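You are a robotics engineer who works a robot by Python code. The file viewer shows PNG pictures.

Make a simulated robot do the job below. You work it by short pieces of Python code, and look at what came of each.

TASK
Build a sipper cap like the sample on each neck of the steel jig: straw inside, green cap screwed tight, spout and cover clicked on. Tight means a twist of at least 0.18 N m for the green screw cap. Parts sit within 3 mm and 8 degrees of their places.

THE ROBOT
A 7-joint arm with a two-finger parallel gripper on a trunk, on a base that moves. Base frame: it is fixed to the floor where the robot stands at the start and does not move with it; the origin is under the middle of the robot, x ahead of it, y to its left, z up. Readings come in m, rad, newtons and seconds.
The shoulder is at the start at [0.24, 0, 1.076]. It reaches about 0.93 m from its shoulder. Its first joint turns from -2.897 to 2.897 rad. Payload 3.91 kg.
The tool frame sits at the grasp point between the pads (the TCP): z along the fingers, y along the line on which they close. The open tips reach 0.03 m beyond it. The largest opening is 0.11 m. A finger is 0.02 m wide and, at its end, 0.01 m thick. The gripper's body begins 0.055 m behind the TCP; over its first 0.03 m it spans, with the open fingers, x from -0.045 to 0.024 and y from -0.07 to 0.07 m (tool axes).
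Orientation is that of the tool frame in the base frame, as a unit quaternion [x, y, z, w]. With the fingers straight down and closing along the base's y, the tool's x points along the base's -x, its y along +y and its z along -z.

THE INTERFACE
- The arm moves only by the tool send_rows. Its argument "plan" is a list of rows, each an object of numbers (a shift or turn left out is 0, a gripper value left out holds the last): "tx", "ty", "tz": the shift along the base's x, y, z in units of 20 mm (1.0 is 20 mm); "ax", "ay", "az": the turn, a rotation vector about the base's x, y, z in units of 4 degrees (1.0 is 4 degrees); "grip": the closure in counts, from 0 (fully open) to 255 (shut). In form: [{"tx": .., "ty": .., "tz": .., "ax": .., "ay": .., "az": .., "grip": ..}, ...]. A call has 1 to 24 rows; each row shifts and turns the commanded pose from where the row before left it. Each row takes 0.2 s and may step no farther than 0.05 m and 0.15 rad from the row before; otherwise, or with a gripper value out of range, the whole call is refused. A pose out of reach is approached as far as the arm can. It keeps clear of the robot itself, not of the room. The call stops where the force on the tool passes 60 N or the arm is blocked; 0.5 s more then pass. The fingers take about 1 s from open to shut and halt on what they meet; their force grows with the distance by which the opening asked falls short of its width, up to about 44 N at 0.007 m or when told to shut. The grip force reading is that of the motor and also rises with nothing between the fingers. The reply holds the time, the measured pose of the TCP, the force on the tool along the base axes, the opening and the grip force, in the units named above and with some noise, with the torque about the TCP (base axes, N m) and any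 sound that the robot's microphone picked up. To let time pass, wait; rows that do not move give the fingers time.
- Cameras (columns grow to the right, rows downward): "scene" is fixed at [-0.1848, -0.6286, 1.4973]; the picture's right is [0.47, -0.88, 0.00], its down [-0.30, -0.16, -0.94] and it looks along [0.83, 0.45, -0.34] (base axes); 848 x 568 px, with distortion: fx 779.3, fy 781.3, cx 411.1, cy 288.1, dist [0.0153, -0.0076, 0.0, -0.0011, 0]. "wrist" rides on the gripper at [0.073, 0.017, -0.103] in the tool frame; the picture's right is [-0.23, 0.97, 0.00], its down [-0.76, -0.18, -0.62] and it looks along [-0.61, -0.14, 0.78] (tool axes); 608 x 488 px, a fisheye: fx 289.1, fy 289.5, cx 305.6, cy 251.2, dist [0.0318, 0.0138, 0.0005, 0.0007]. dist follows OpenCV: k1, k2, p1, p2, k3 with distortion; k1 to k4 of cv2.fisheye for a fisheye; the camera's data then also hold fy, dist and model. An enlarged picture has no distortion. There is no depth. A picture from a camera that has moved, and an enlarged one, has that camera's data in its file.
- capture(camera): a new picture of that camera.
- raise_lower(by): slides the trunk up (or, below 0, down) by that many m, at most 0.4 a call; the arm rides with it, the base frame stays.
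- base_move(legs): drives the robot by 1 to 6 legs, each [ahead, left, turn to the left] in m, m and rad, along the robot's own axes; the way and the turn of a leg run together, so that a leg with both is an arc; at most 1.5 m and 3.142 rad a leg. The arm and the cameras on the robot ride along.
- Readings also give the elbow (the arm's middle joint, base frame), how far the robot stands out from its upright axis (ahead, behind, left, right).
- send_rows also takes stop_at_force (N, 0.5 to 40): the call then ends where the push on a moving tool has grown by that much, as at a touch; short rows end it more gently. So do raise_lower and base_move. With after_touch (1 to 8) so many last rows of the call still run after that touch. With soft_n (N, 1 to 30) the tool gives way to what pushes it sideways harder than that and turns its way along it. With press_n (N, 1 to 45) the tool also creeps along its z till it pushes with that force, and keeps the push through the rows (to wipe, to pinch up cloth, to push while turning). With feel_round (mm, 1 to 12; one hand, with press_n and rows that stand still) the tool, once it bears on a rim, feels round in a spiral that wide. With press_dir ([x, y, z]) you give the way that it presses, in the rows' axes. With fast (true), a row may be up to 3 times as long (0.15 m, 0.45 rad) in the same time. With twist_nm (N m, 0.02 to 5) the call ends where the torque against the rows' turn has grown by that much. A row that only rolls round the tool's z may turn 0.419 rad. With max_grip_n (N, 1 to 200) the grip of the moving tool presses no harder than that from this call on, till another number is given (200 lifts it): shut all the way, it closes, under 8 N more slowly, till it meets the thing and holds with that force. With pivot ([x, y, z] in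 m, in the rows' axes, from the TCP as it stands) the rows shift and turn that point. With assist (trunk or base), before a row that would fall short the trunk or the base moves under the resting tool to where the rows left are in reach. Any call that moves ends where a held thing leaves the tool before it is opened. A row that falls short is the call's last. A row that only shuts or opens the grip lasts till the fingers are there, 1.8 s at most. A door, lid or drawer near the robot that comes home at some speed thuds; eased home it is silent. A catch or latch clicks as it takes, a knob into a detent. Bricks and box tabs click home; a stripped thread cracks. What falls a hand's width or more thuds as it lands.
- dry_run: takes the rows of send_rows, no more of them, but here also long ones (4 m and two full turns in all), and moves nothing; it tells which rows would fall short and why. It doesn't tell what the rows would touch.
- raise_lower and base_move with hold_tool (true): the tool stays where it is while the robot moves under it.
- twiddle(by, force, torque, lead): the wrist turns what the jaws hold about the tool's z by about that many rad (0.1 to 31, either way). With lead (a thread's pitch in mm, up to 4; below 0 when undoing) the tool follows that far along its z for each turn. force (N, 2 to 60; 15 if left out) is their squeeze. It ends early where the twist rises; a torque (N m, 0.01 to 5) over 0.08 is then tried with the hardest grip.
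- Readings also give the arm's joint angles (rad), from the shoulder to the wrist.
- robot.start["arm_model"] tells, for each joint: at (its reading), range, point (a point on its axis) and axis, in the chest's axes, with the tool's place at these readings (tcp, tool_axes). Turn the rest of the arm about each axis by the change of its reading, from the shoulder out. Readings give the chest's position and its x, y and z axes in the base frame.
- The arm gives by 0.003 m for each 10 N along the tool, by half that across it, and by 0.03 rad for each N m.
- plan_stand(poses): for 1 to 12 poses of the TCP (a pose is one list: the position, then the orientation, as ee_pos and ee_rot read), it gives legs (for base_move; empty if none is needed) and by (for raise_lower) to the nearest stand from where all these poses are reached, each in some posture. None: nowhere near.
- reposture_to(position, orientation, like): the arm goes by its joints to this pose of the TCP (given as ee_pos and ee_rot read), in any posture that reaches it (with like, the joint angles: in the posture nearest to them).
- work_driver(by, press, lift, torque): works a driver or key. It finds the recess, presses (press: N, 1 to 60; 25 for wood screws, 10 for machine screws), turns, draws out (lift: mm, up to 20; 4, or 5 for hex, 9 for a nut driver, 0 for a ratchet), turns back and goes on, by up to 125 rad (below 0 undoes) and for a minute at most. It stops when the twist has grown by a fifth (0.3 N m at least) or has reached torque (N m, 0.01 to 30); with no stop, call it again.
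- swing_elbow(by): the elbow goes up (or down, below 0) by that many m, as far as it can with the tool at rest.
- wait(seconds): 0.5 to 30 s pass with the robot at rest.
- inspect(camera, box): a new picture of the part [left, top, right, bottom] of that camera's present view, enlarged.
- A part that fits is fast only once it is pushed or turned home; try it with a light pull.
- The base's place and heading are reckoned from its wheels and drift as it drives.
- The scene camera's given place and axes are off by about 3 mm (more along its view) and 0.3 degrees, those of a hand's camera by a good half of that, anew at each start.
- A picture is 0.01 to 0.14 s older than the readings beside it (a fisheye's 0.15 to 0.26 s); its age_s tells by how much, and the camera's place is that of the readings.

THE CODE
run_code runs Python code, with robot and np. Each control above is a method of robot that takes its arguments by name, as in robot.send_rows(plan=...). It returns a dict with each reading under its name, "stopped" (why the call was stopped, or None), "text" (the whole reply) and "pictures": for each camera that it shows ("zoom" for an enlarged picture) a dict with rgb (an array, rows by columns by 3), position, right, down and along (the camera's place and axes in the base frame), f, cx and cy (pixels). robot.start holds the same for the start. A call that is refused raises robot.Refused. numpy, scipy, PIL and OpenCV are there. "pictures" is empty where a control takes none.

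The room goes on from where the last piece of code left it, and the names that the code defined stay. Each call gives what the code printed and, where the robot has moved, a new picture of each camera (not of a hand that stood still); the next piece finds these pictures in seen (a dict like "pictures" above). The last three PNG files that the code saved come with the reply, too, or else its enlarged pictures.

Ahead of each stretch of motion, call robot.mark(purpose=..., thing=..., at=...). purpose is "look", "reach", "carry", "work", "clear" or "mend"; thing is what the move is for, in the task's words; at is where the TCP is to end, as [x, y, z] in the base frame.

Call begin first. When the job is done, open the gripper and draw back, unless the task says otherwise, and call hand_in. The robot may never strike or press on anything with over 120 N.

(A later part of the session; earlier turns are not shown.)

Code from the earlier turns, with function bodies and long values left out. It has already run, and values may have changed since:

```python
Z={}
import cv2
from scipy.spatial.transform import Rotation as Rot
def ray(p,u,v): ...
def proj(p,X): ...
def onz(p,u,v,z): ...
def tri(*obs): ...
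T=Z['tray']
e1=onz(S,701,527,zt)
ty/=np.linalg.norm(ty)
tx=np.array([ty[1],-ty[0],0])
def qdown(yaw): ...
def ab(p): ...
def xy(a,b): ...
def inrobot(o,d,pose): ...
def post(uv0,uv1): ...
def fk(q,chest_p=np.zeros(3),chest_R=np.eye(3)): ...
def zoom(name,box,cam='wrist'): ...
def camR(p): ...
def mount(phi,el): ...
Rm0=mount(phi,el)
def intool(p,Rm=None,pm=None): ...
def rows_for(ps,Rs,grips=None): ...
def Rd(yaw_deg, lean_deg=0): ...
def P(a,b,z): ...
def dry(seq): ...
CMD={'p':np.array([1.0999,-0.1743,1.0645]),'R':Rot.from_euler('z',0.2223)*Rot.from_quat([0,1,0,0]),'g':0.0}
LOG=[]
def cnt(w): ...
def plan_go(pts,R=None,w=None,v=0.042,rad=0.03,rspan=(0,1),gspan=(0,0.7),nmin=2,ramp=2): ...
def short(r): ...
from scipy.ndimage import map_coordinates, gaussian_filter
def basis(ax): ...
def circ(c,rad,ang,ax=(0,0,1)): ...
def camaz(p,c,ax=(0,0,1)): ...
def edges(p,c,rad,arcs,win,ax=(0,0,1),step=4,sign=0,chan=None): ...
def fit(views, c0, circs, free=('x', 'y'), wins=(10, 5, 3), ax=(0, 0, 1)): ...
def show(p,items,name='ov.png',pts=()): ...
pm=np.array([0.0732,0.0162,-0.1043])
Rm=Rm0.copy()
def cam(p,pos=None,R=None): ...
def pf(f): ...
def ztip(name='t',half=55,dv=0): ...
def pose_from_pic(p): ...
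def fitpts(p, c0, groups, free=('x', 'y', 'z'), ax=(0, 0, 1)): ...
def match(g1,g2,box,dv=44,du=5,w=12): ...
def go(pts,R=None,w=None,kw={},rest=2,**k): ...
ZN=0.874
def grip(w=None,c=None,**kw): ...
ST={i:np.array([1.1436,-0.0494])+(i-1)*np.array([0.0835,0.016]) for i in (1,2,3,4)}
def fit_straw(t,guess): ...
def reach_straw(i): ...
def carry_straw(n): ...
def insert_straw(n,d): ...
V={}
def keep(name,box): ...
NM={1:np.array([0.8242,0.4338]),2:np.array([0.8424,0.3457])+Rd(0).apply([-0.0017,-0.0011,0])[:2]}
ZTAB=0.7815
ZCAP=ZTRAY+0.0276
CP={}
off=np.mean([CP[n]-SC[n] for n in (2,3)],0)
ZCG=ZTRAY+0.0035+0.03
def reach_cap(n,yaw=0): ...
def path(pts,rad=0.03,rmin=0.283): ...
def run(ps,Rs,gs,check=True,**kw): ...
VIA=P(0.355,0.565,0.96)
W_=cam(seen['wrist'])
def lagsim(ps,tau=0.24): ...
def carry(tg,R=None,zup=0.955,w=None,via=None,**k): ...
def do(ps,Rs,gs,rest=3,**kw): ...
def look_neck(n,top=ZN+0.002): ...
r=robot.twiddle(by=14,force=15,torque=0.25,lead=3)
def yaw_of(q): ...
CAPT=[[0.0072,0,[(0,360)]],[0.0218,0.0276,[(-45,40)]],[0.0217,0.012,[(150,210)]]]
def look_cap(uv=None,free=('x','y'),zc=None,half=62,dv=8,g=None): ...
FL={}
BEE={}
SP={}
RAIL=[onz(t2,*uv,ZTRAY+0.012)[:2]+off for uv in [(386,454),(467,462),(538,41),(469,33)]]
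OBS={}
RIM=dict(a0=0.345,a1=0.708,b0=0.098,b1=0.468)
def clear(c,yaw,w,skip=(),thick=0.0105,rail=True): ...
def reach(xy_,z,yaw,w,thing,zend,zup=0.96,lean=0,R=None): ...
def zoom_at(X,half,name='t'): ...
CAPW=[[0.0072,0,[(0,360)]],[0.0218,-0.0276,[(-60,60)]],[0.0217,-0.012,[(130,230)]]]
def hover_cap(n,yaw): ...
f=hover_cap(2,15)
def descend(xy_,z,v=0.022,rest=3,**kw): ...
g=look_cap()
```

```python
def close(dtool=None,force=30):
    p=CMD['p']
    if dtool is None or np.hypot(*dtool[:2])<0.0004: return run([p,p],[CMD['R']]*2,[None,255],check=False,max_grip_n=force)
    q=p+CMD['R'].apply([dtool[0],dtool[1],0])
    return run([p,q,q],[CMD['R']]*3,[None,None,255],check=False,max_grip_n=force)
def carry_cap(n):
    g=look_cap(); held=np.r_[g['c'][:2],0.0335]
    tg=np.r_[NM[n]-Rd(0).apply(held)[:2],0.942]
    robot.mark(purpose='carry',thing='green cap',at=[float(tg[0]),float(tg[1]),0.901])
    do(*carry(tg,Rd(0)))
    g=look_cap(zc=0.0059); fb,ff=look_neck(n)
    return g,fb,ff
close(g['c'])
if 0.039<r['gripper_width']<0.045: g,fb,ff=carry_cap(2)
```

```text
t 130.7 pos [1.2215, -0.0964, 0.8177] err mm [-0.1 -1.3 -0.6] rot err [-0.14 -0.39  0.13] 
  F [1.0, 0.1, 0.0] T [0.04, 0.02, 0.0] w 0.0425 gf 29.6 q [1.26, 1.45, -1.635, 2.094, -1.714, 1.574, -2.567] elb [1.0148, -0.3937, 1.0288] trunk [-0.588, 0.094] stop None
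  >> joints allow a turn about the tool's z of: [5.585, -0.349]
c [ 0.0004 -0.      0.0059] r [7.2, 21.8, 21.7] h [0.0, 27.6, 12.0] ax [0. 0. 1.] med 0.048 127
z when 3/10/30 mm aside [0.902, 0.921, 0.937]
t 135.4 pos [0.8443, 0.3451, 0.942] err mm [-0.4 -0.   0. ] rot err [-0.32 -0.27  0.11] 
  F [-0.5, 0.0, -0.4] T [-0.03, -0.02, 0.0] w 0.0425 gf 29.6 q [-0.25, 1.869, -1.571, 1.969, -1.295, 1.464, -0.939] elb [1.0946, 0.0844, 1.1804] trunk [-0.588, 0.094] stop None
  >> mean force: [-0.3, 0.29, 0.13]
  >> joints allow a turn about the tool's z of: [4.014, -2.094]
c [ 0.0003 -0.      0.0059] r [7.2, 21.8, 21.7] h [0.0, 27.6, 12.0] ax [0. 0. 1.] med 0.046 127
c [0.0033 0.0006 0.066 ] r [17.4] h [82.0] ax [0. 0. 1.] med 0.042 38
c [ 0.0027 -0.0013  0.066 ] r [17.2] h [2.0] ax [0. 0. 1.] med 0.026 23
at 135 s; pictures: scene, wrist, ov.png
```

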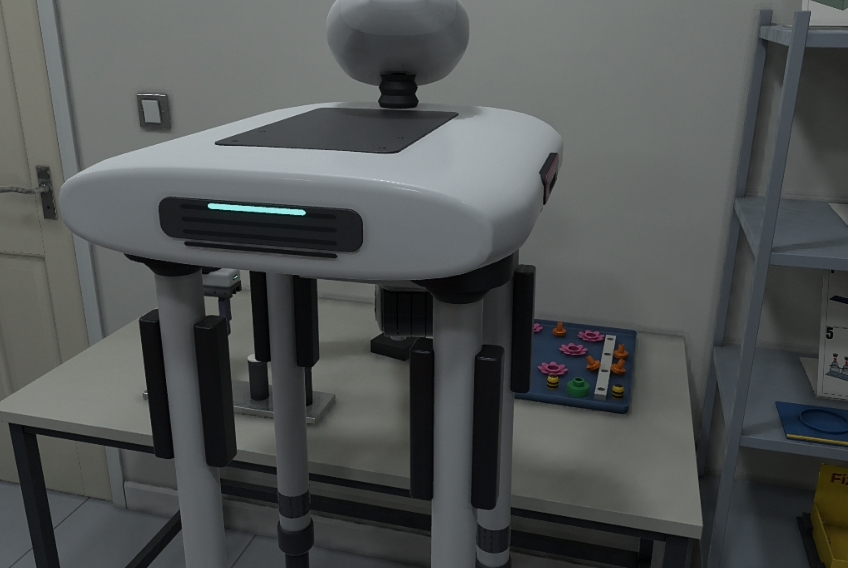

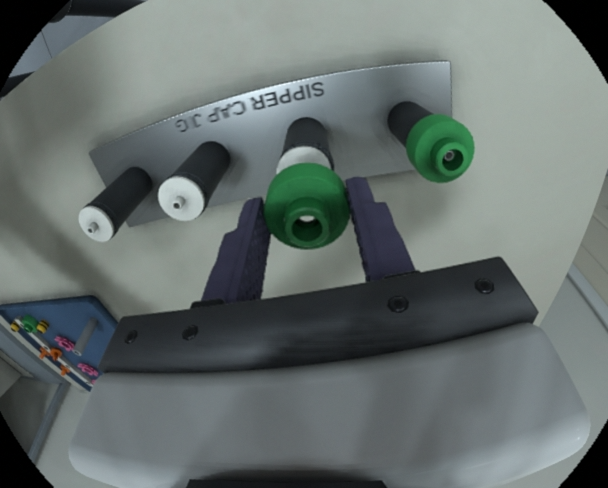

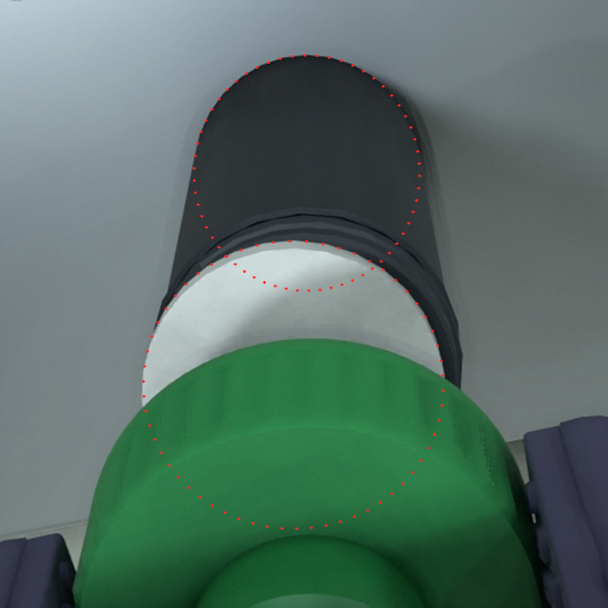

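```python
def set_cap(dtool):
    p=CMD['p']+CMD['R'].apply([dtool[0],dtool[1],0]); p[2]=CMD['p'][2]
    zs=list(np.arange(0.939,0.913,-0.005))+list(np.arange(0.9115,0.8965,-0.0015))
    ps=[CMD['p']]+[np.r_[p[:2],z] for z in zs]
    run(ps,[CMD['R']]*len(ps),None,check=False,stop_at_force=3)
    print(CMD['p']); return look_cap(zc=0.0059)
g=set_cap([0.0035,0.0001])
```

```text
t 137.9 pos [0.8419, 0.3425, 0.9104] err mm [ 0.7 -1.9 -0. ] rot err [-0.32 -0.27  0.11] 
  F [0.0, -0.3, 0.5] T [0.01, -0.02, 0.0] w 0.0425 gf 29.6 q [-0.264, 1.833, -1.628, 1.99, -1.353, 1.421, -0.915] elb [1.0919, 0.0899, 1.1592] trunk [-0.588, 0.094] stop stopped in row 10: the force on the tool changed by as much as was asked; the commanded pose now lies on the row's line, as far along as the tool got
  >> joints allow a turn about the tool's z of: [4.014, -2.094]
  >> stopped in row 10: the force on the tool changed by as much as was asked; the commanded pose now lies on the row's line, as far along as the tool got
[0.8412 0.3444 0.9104]
c [ 0.0003 -0.      0.0059] r [7.2, 21.8, 21.7] h [0.0, 27.6, 12.0] ax [0. 0. 1.] med 0.049 127
at 138 s; pictures: scene, wrist, ov.png
```

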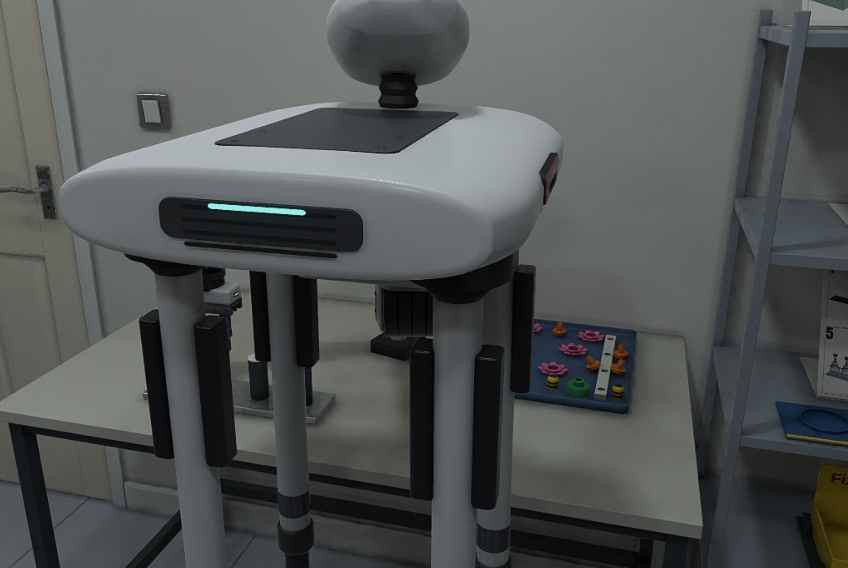

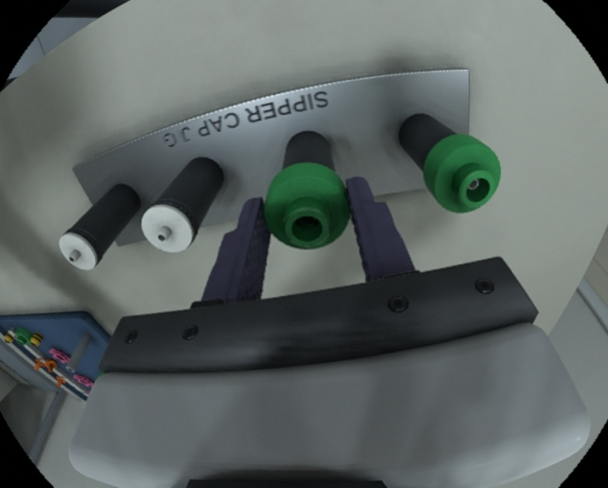

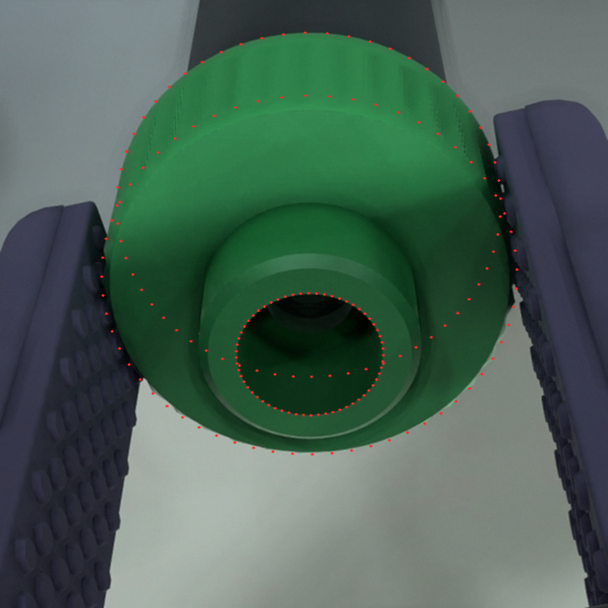

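```python
t=cam(zoom('t',[256,110,356,210])); tt=intool(Z['t'],Rm,pm)
fb=fit(tt,[0,0,CMD['p'][2]-ZN-0.002],[[0.0174,0.082,[(-80,80)]]],free=('x','y'),wins=(25,12,5,3)); pf(fb); show(tt,[fb]);
```

```text
c [-0.0008  0.001   0.0344] r [17.4] h [82.0] ax [0. 0. 1.] med 0.044 38
at 138 s; pictures: ov.png
```

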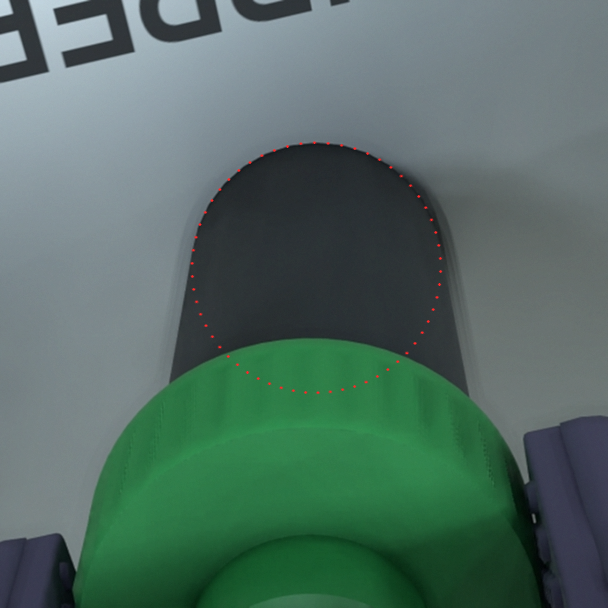

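```python
robot.mark(purpose='mend',thing='green cap',at=[0.8420,0.3448,0.9015])
p=CMD['p'].copy(); Rr=CMD['R']
def tl(x,y,z): return np.r_[(p+Rr.apply([x*1e-3,y*1e-3,0]))[:2],z]
ps=[p,tl(-0.8,-0.4,0.9112),tl(-1.4,-0.7,0.9108),tl(-1.4,-0.7,0.9095),tl(-1.4,-0.7,0.9085),tl(-1.2,-0.3,0.9081),tl(-0.7,0.2,0.9078),tl(-0.5,0.4,0.907)]+[tl(-0.5,0.4,z) for z in np.arange(0.9055,0.8965,-0.0015)]
run(ps,[Rr]*len(ps),None,check=False,stop_at_force=3.5)
print(CMD['p']); g=look_cap(zc=0.0059)
```

```text
t 141.0 pos [0.8422, 0.3438, 0.9023] err mm [ 0.6 -1.1 -0. ] rot err [-0.33 -0.15  0.22] 
  F [0.6, 0.9, -0.5] T [-0.04, 0.0, 0.01] w 0.0427 gf 25.6 q [-0.265, 1.822, -1.644, 1.988, -1.367, 1.412, -0.915] elb [1.0934, 0.094, 1.1606] trunk [-0.588, 0.094] stop stopped in row 13: the force on the tool changed by as much as was asked; the commanded pose now lies on the row's line, as far along as the tool got
  >> joints allow a turn about the tool's z of: [4.014, -2.094]
  >> stopped in row 13: the force on the tool changed by as much as was asked; the commanded pose now lies on the row's line, as far along as the tool got
[0.8416 0.3449 0.9023]
c [ 0.     -0.      0.0059] r [7.2, 21.8, 21.7] h [0.0, 27.6, 12.0] ax [0. 0. 1.] med 0.054 126
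at 141 s; pictures: scene, wrist, ov.png
```

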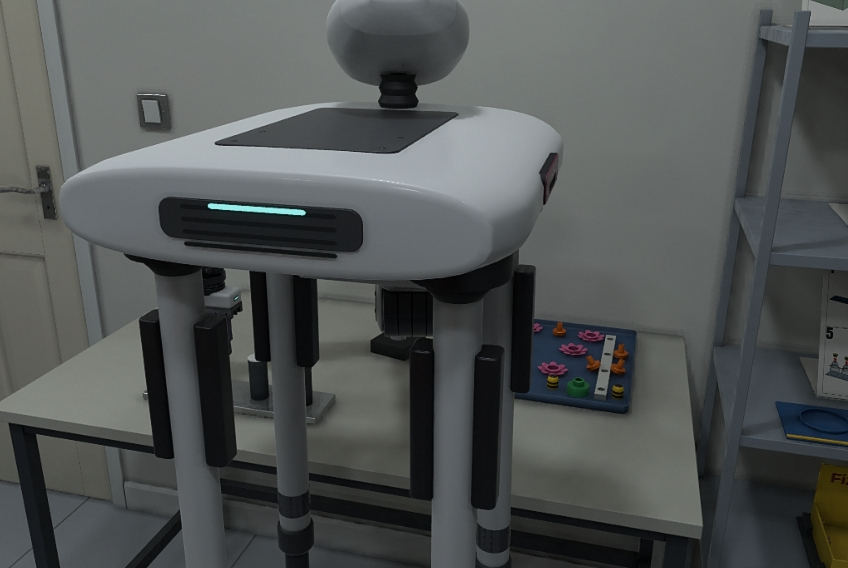

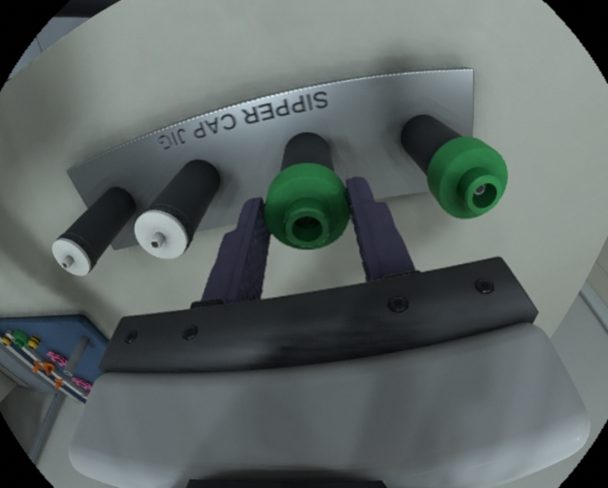

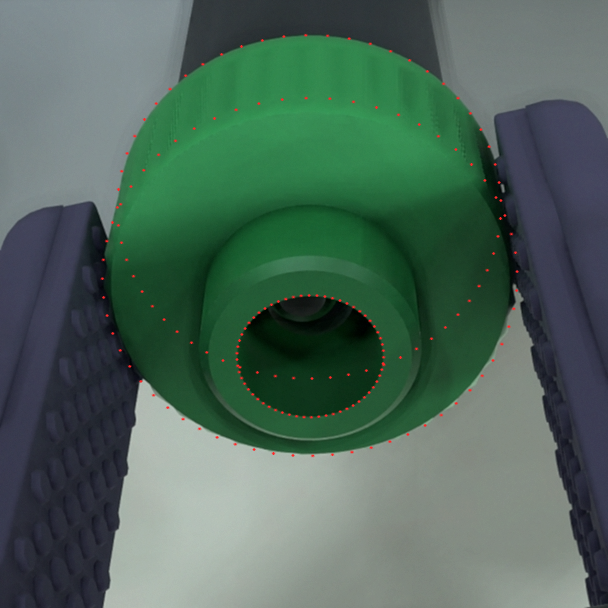

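```python
TW={}
def screw(n):
    global r
    p=CMD['p'].copy(); NM[n]=p[:2].copy()
    robot.mark(purpose='work',thing='green cap',at=[float(p[0]),float(p[1]),float(p[2]-0.004)])
    r=robot.twiddle(by=14,force=15,torque=0.25,lead=3); LOG.append(r); TW[n]=r
    print({k:v for k,v in r.items() if k in('t','ee_pos','ee_rot','stopped','fingers rolled','strokes','gripper_width','joint angles','mean force')}); print(r['text'].split('chest axes')[1])
    Q=Rot.from_quat(r['ee_rot']); yw=yaw_of(r['ee_rot']); CMD['R']=Rd(yw)
    CMD['p']=np.r_[p[:2],p[2]-r['fingers rolled']/(2*np.pi)*0.003]
    print('yaw',yw,'tilt',np.degrees((Q*Rd(yw).inv()).as_rotvec()),CMD['p'])
    f=look_cap(zc=0.0065,free=('x','y','z')); print('cap top',CMD['p'][2]-f['c'][2]); return f
f=screw(2)
```

```text
{'stopped': 'the twist at the wrist rose to the torque asked for', 't': 179.2, 'ee_pos': [0.8423, 0.3445, 0.8972], 'ee_rot': [0.391, 0.92, -0.002, 0.005], 'mean force': [-0.16, 0.21, 0.01], 'gripper_width': 0.0648, 'joint angles': [-0.276, 1.871, -1.691, 1.988, -1.339, 1.356, 0.105], 'fingers rolled': 7.959, 'strokes': 5}
: [[0.975, 0.2223, 0.0], [-0.2223, 0.975, 0.0], [0.0, 0.0, 1.0]]
fingers rolled: 7.959
strokes: 5
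stopped: the twist at the wrist rose to the torque asked for
yaw -58.80044967803582 tilt [-0.4352 -0.4378  0.0001] [0.8416 0.3449 0.8985]
c [-0.0001  0.      0.0062] r [7.2, 21.8, 21.7] h [0.0, 27.6, 12.0] ax [0. 0. 1.] med 0.069 121
cap top 0.8923478292319792
at 179 s; pictures: scene, wrist, ov.png
```

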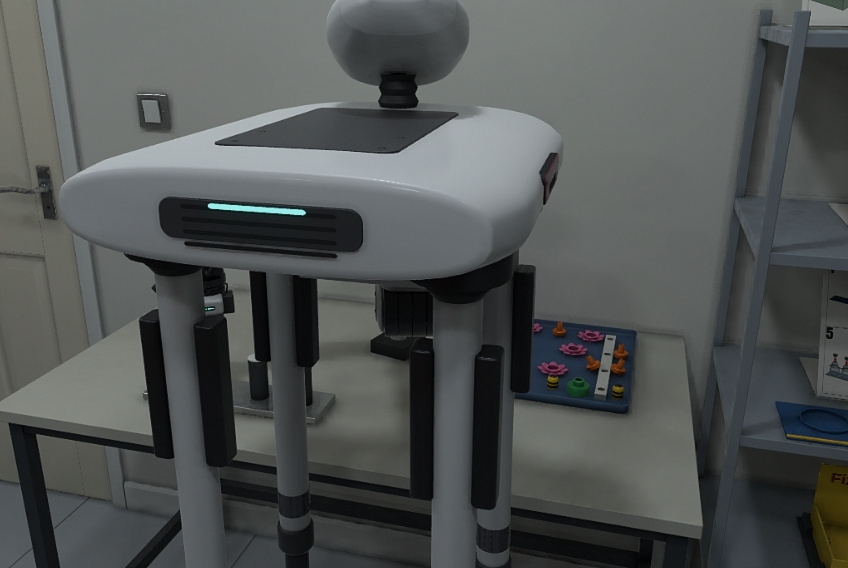

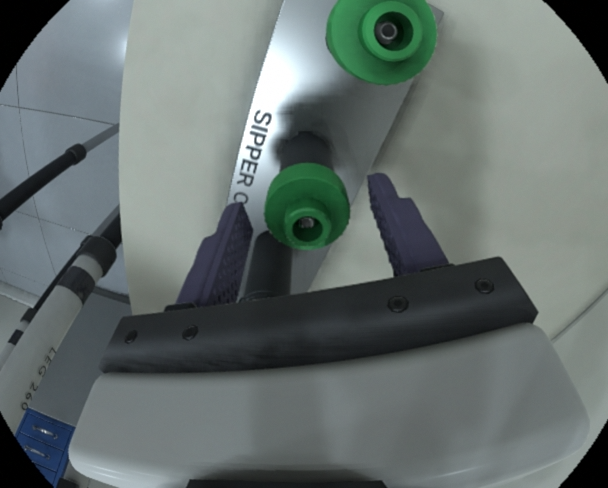

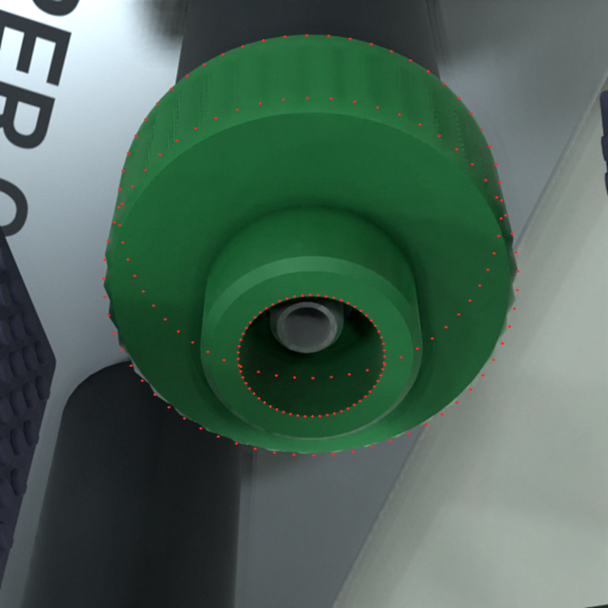

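```python
def resync(n,f,ztop=0.8913):
    Q=Rot.from_quat(r['ee_rot']); Qp=Rot.from_matrix(camR(Z['t'])@Rm0.T)
    e=np.mean([(x*CMD['R'].inv()).as_rotvec() for x in (Q,Qp)],0); print('tilt',np.degrees(e))
    CMD['R']=Rot.from_rotvec(e)*CMD['R']; CMD['p'][2]=ztop+f['c'][2]
resync(2,f)
f=hover_cap(3,-15)
```

```text
tilt [-0.4473 -0.4496  0.0359]
z when 3/10/30 mm aside [0.924, 0.937, 0.949] rows 20
t 183.9 pos [1.314, -0.1044, 0.8995] err mm [ 1.  -2.2 -0.5] rot err [-0.23  0.    0.07] 
  F [0.3, 0.1, 0.1] T [0.01, -0.01, 0.03] w 0.0537 gf 0.1 q [1.1, 1.559, -1.473, 1.763, -1.567, 1.674, -2.215] elb [1.0601, -0.3574, 1.0694] trunk [-0.588, 0.095] stop None
  >> mean force: [0.15, -0.22, -0.21]
  >> joints allow a turn about the tool's z of: [5.236, -0.698]
c [ 1.3131 -0.1022  0.8124] r [7.2, 21.8, 21.7] h [0.0, -27.6, -12.0] ax [0. 0. 1.] med 0.027 140
[ 0.0872 -0.0534]
at 184 s; pictures: scene, wrist, ov.png
```

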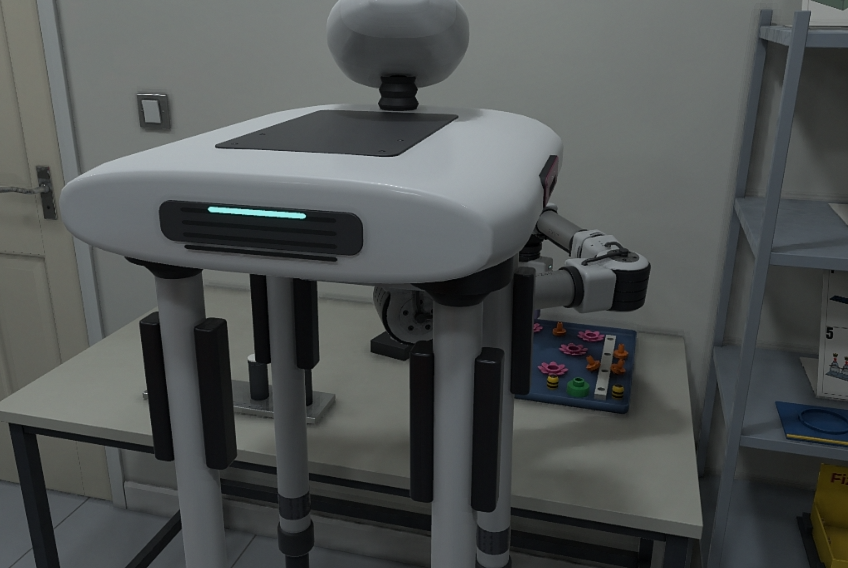

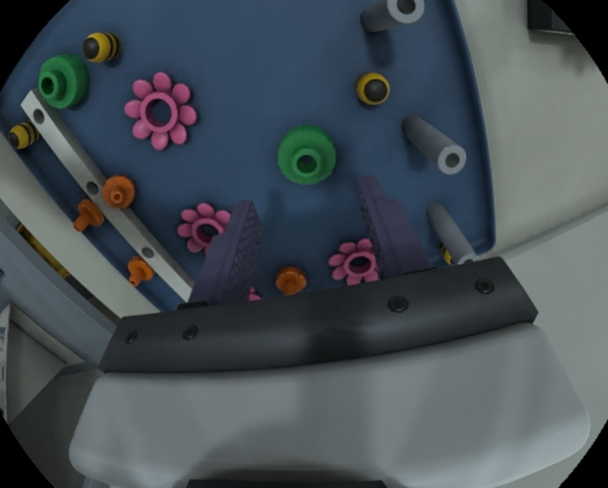

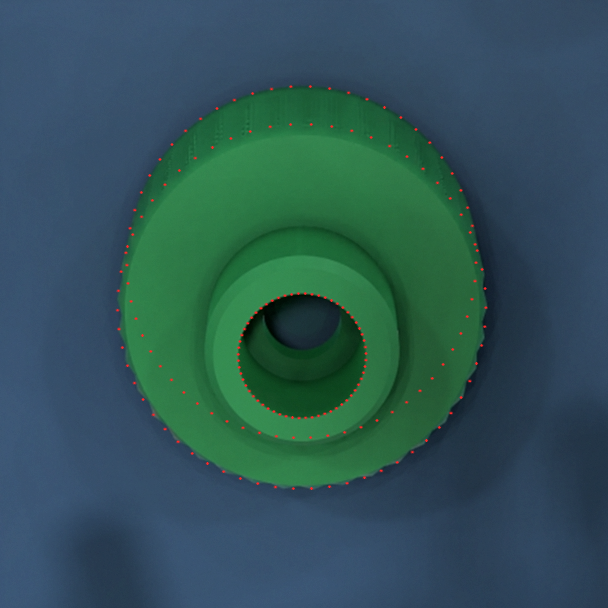

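```python
keep('c3_sp',[65,165,165,295]); keep('c3_fl1',[118,68,202,152]); keep('c3_back',[265,230,385,300]); keep('c3_bee4',[410,195,490,275]); V['fullc3']=cam(seen['wrist'])
descend(f['c'][:2],ZCG)
g=look_cap()
if np.hypot(*g['c'][:2])<0.002:
    close(g['c'])
    if 0.039<r['gripper_width']<0.045: g,fb,ff=carry_cap(3)
```

```text
t 185.8 pos [1.3118, -0.1024, 0.819] err mm [-1.3 -0.2  0.7] rot err [-0.23  0.    0.07] 
  F [-0.4, 0.1, 0.1] T [0.02, -0.02, 0.03] w 0.0537 gf 0.0 q [1.107, 1.464, -1.602, 1.765, -1.682, 1.566, -2.218] elb [1.0568, -0.3549, 1.0321] trunk [-0.591, 0.091] stop None
  >> mean force: [0.06, 0.12, -0.3]
  >> joints allow a turn about the tool's z of: [5.236, -0.698]
c [-0.0008 -0.0012  0.0059] r [7.2, 21.8, 21.7] h [0.0, 27.6, 12.0] ax [0. 0. 1.] med 0.054 127
t 187.3 pos [1.3145, -0.1038, 0.8191] err mm [ 0.7 -0.3  0.8] rot err [-0.23  0.    0.07] 
  F [0.0, -0.1, -0.1] T [0.0, 0.03, -0.01] w 0.0421 gf 24.9 q [1.107, 1.466, -1.6, 1.756, -1.682, 1.564, -2.225] elb [1.0568, -0.3549, 1.0321] trunk [-0.585, 0.097] stop None
  >> joints allow a turn about the tool's z of: [5.236, -0.698]
c [ 0.0013 -0.      0.0059] r [7.2, 21.8, 21.7] h [0.0, 27.6, 12.0] ax [0. 0. 1.] med 0.06 127
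z when 3/10/30 mm aside [0.902, 0.921, 0.937]
t 192.0 pos [0.8637, 0.2578, 0.9441] err mm [1.1 0.4 2.1] rot err [-0.09 -0.24 -0.12] 
  F [0.2, 0.0, 0.1] T [0.0, 0.0, 0.02] w 0.0421 gf 24.5 q [-0.023, 1.824, -1.464, 2.251, -1.309, 1.497, -0.859] elb [1.1298, 0.016, 1.1685] trunk [-0.591, 0.091] stop None
  >> mean force: [0.37, 0.19, -0.06]
  >> joints allow a turn about the tool's z of: [3.84, -2.094]
c [-0.002  -0.0005  0.0059] r [7.2, 21.8, 21.7] h [0.0, 27.6, 12.0] ax [0. 0. 1.] med 0.156 90
c [ 0.0038 -0.0007  0.066 ] r [17.4] h [82.0] ax [0. 0. 1.] med 0.021 35
c [ 0.0044 -0.0007  0.066 ] r [17.2] h [2.0] ax [0. 0. 1.] med 0.025 23
at 192 s; pictures: scene, wrist, ov.png
```

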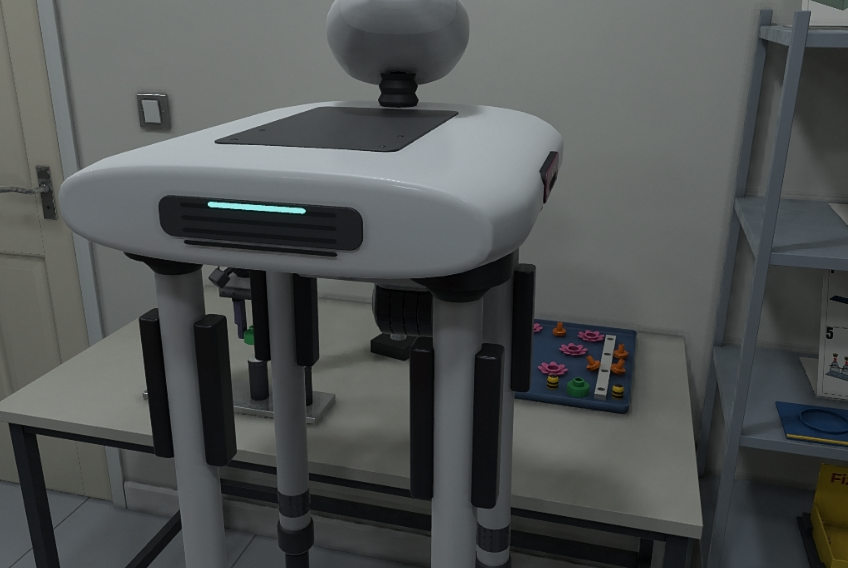

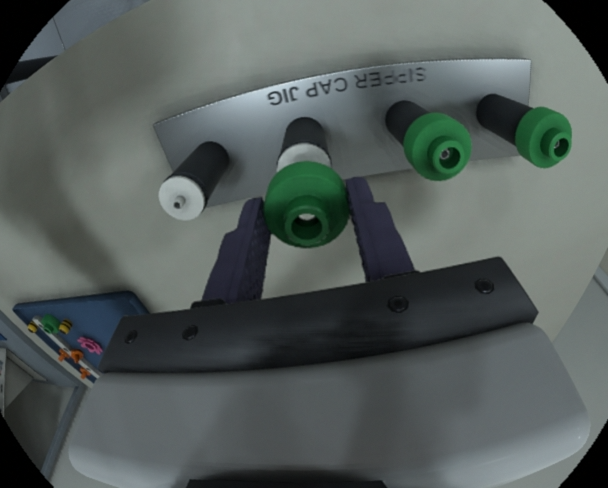

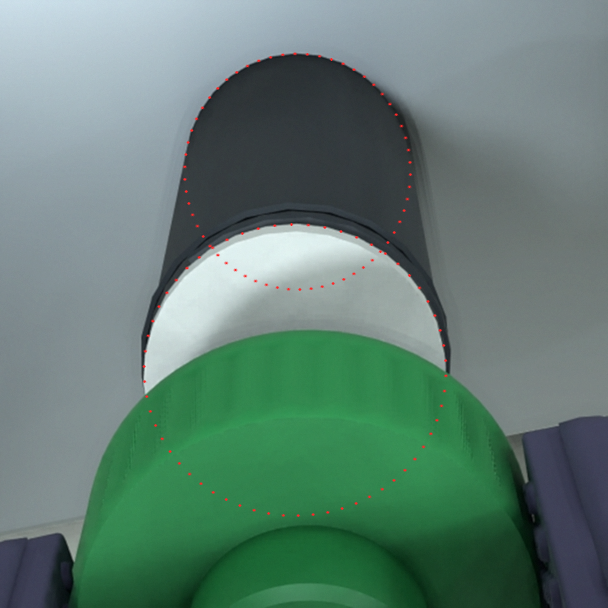

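```python
def look_cap(uv=None,free=('x','y'),zc=None,half=62,dv=8,g=None):
    t=ztip(half=half,dv=dv); tt=intool(Z['t'],Rm,pm)
    zc=CMD['p'][2]-ZCAP if zc is None else zc
    best=None
    for gx in (0,0.002,-0.002):
        f=fit(tt,[gx,0,zc],CAPT,free=('x','y'),wins=(15,8,4))
        if best is None or f['med']<best['med']: best=f
    f=fit(tt,best['c'],CAPT,free=free,wins=(5,3)); pf(f); show(tt,[f]); return f
g=set_cap([0.0031,-0.0007])
```

```text
t 194.8 pos [0.8603, 0.2536, 0.9083] err mm [ 0.6 -2.4 -0. ] rot err [-0.09 -0.24 -0.12] 
  F [0.8, 0.0, 0.1] T [0.03, 0.0, 0.01] w 0.0421 gf 24.8 q [-0.037, 1.787, -1.552, 2.279, -1.393, 1.449, -0.831] elb [1.1339, 0.02, 1.15] trunk [-0.589, 0.093] stop stopped in row 11: the force on the tool changed by as much as was asked; the commanded pose now lies on the row's line, as far along as the tool got
  >> joints allow a turn about the tool's z of: [3.84, -2.094]
  >> stopped in row 11: the force on the tool changed by as much as was asked; the commanded pose now lies on the row's line, as far along as the tool got
[0.8597 0.256  0.9083]
c [0.0012 0.     0.0059] r [7.2, 21.8, 21.7] h [0.0, 27.6, 12.0] ax [0. 0. 1.] med 0.062 127
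at 195 s; pictures: scene, wrist, ov.png
```

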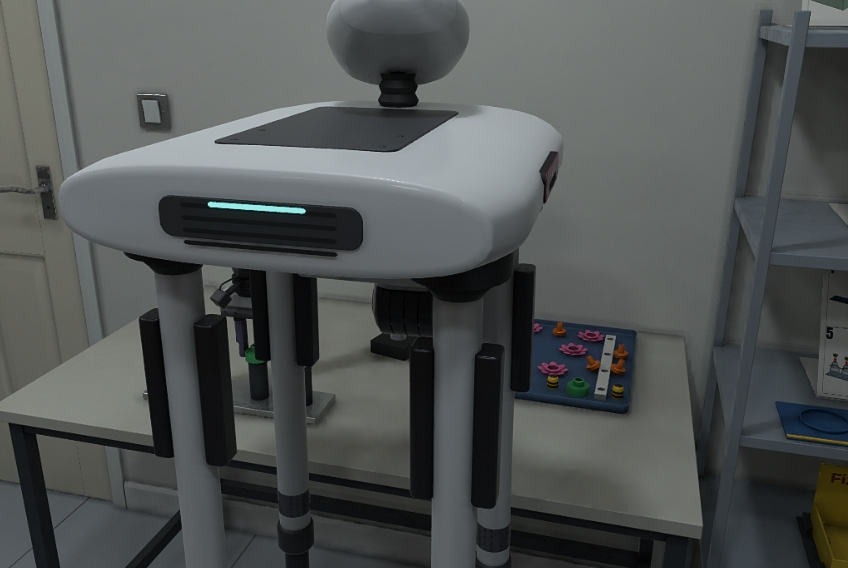

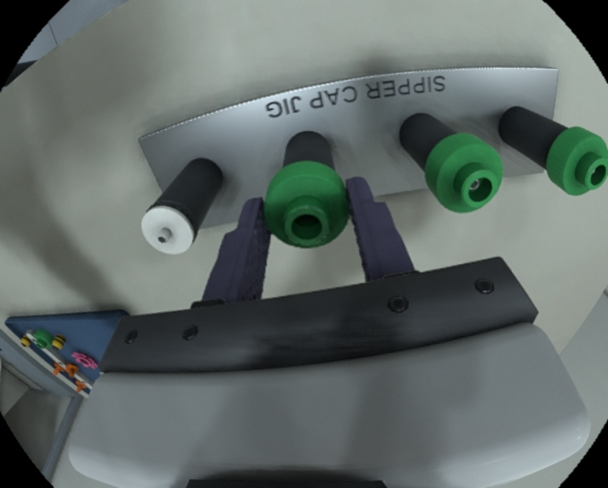

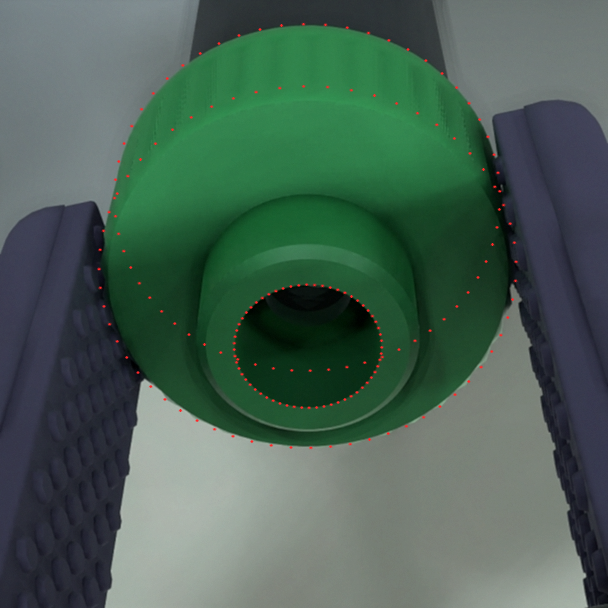

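```python
def neck_here():
    t=cam(zoom('t',[256,110,356,210])); tt=intool(Z['t'],Rm,pm); z0=CMD['p'][2]-ZN-0.002
    fb=fit(tt,[0,0,z0],[[0.0174,0.082,[(-80,80)]]],free=('x','y'),wins=(25,12,5,3)); pf(fb)
    # side silhouettes just under the cap
    im=gaussian_filter(tt['rgb'].astype(float).sum(2),1.0); out=[]
    for v in (230,270,310,345):
        gr=np.gradient(im[v]); a=np.argmin(gr[130:260])+130; b=np.argmax(gr[380:500])+380
        d1=ray(tt,a,v)[1]; d2=ray(tt,b,v)[1]; dm=d1+d2; s=(0.001-pm[0])/dm[0]; X=pm+dm*s; out.append((v,a,b,X[1]*1000,X[2]))
    print(np.array(out)); show(tt,[fb]); return fb
fb=neck_here(); print(Z['t']['right'],Z['t']['along'])
```

```text
c [-0.0004  0.0011  0.0323] r [17.4] h [82.0] ax [0. 0. 1.] med 0.039 40
[[230.     196.     450.       2.5353   0.1287]
 [270.     188.     460.       2.4879   0.1118]
 [310.     181.     454.       1.4639   0.0972]
 [345.     175.     461.       1.4293   0.0853]]
[ 0.0086  1.     -0.0001] [ 0.6256 -0.0055 -0.7802]
at 195 s; pictures: ov.png
```

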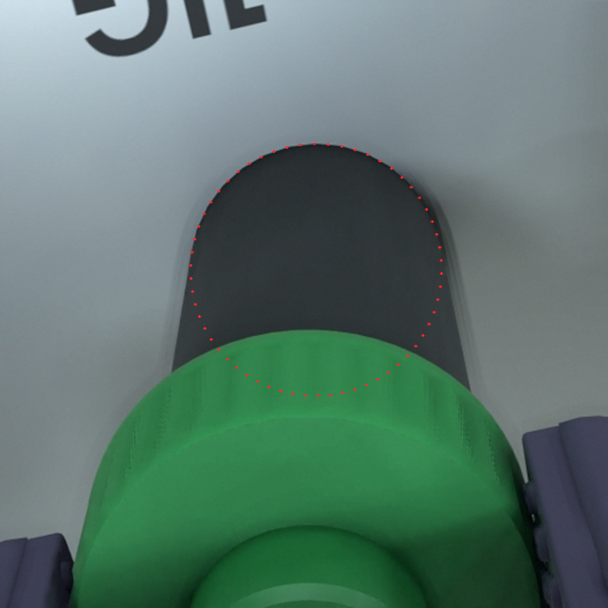

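```python
robot.mark(purpose='mend',thing='green cap',at=[0.8608,0.2572,0.9015])
p=CMD['p'].copy(); Rr=CMD['R']
ps=[p,tl(-0.6,0.4,0.9098),tl(-1.3,0.9,0.9098),tl(-1.3,0.9,0.909)]+[tl(-1.3,0.9,z) for z in np.arange(0.9075,0.8965,-0.0015)]
run(ps,[Rr]*len(ps),None,check=False,stop_at_force=3.5)
print(CMD['p']); g=look_cap(zc=0.0059)
```

```text
t 197.1 pos [0.8607, 0.2557, 0.903] err mm [-0.1 -1.5 -0. ] rot err [-0.2  -0.25 -0.12] 
  F [0.6, -1.7, -0.3] T [-0.04, -0.05, 0.0] w 0.0418 gf 25.6 q [-0.042, 1.78, -1.567, 2.274, -1.405, 1.443, -0.833] elb [1.1321, 0.0241, 1.1491] trunk [-0.589, 0.093] stop stopped in row 9: the force on the tool changed by as much as was asked; the commanded pose now lies on the row's line, as far along as the tool got
  >> joints allow a turn about the tool's z of: [3.84, -2.094]
  >> stopped in row 9: the force on the tool changed by as much as was asked; the commanded pose now lies on the row's line, as far along as the tool got
[0.8608 0.2572 0.903 ]
c [ 0.     -0.      0.0059] r [7.2, 21.8, 21.7] h [0.0, 27.6, 12.0] ax [0. 0. 1.] med 0.084 124
at 197 s; pictures: scene, wrist, ov.png
```

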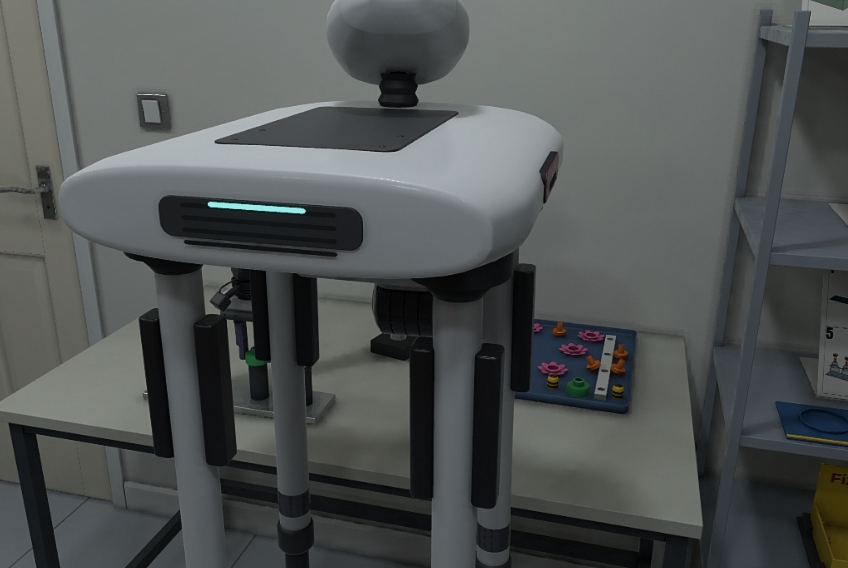

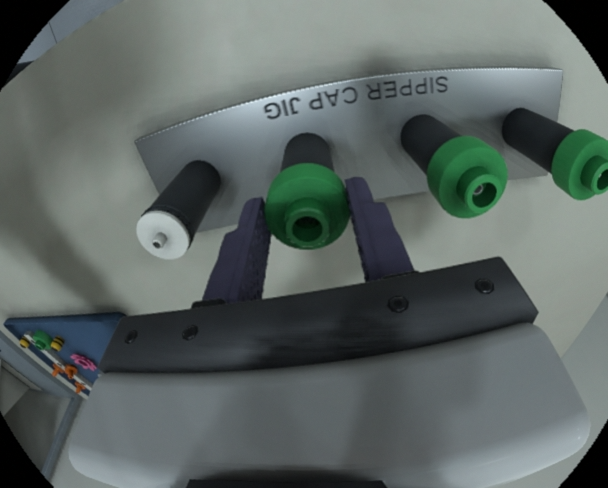

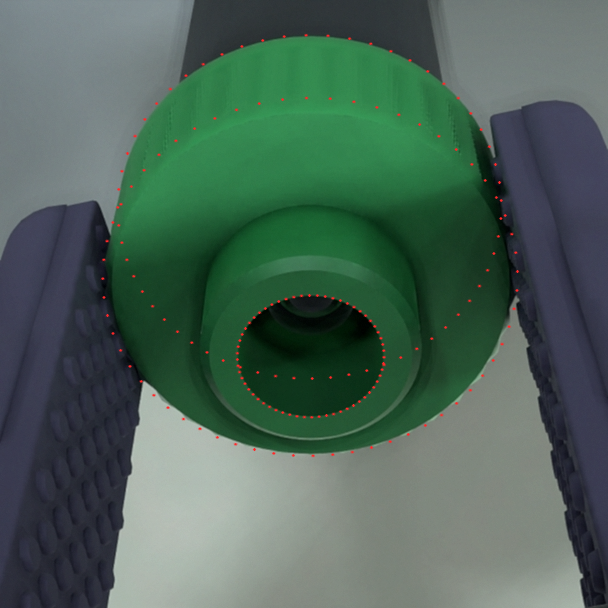

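```python
fb=neck_here()
f=screw(3)
```

```text
c [-0.0002  0.0004  0.027 ] r [17.4] h [82.0] ax [0. 0. 1.] med 0.047 40
[[230.     195.     435.       1.3554   0.1296]
 [270.     183.     444.       1.0288   0.1127]
 [310.     175.     448.       0.6724   0.0977]
 [345.     169.     455.       0.6748   0.0857]]
{'stopped': 'the twist at the wrist rose to the torque asked for', 't': 235.4, 'ee_pos': [0.8596, 0.2557, 0.8989], 'ee_rot': [0.322, 0.947, -0.002, 0.002], 'mean force': [-0.01, 0.04, 0.04], 'gripper_width': 0.0641, 'joint angles': [-0.047, 1.868, -1.621, 2.274, -1.37, 1.346, 0.028], 'fingers rolled': 8.116, 'strokes': 5}
: [[0.975, 0.2223, 0.0], [-0.2223, 0.975, 0.0], [0.0, 0.0, 1.0]]
fingers rolled: 8.116
strokes: 5
stopped: the twist at the wrist rose to the torque asked for
yaw -50.30726720088364 tilt [-0.2907 -0.1432 -0.0004] [0.8608 0.2572 0.8991]
c [-0.0008 -0.      0.0074] r [7.2, 21.8, 21.7] h [0.0, 27.6, 12.0] ax [0. 0. 1.] med 0.032 127
cap top 0.8917683809334109
at 235 s; pictures: scene, wrist, ov.png
```

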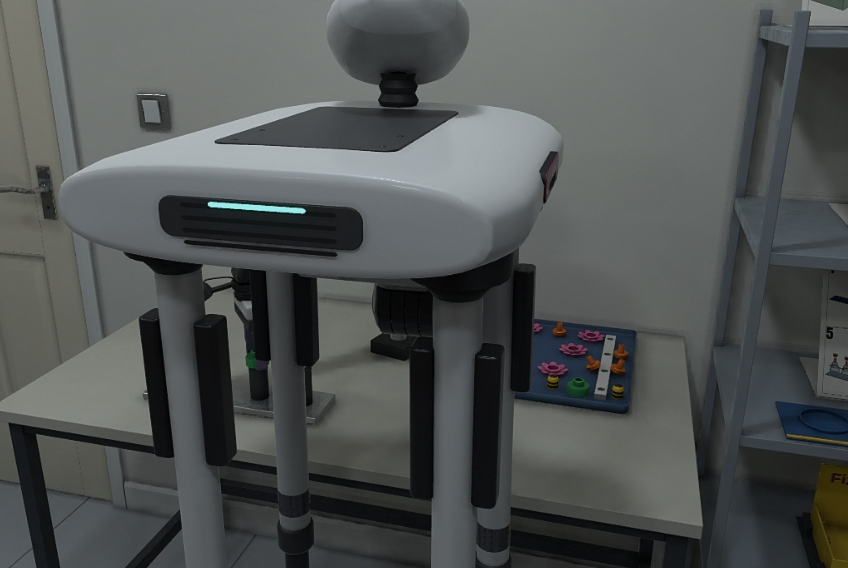

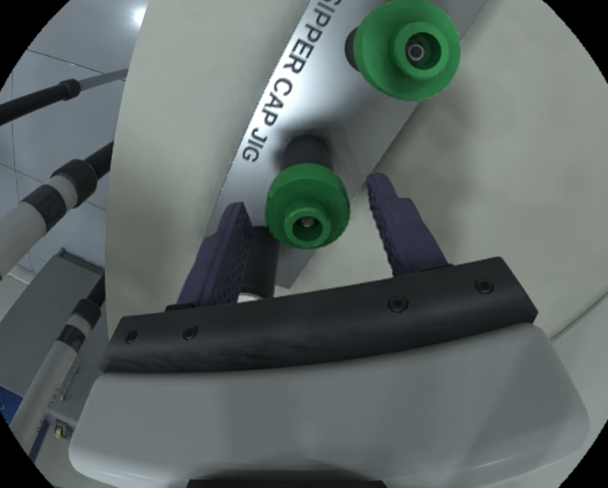

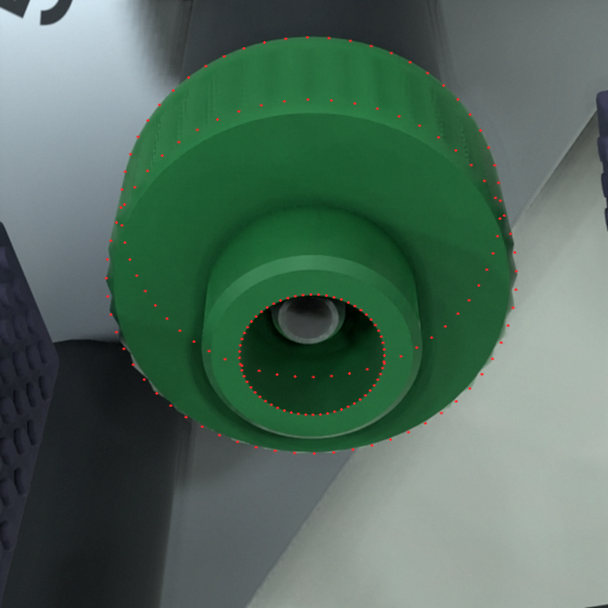

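```python
for k in ('cap2','cap3'): OBS.pop(k,None)
print([(y,clear(CP[4],y,0.053,('cap4',))) for y in range(-100,-49,10)])
resync(3,f)
f=hover_cap(4,-80)
```

```text
[(-100, (9.3, 'rim')), (-90, (10.5, 'rim')), (-80, (9.3, 'rim')), (-70, (9.3, 'rim')), (-60, (8.2, 'rail')), (-50, (1.9, 'rail'))]
tilt [-0.254  -0.0689 -0.0487]
z when 3/10/30 mm aside [0.924, 0.937, 0.948] rows 19
t 239.9 pos [1.1833, -0.273, 0.901] err mm [ 1.1 -1.9  1. ] rot err [ 0.13  0.19 -0.16] 
  F [0.2, -0.3, 0.5] T [-0.02, -0.01, 0.0] w 0.0538 gf 0.1 q [1.693, 1.538, -1.477, 2.105, -1.55, 1.669, -1.328] elb [0.8736, -0.461, 1.0701] trunk [-0.589, 0.093] stop None
  >> mean force: [0.0, -0.22, -0.38]
  >> joints allow a turn about the tool's z of: [4.363, -1.571]
c [ 1.1807 -0.2711  0.8124] r [7.2, 21.8, 21.7] h [0.0, -27.6, -12.0] ax [0. 0. 1.] med 0.06 142
[-1.4941 -0.0643]
at 240 s; pictures: scene, wrist, ov.png
```

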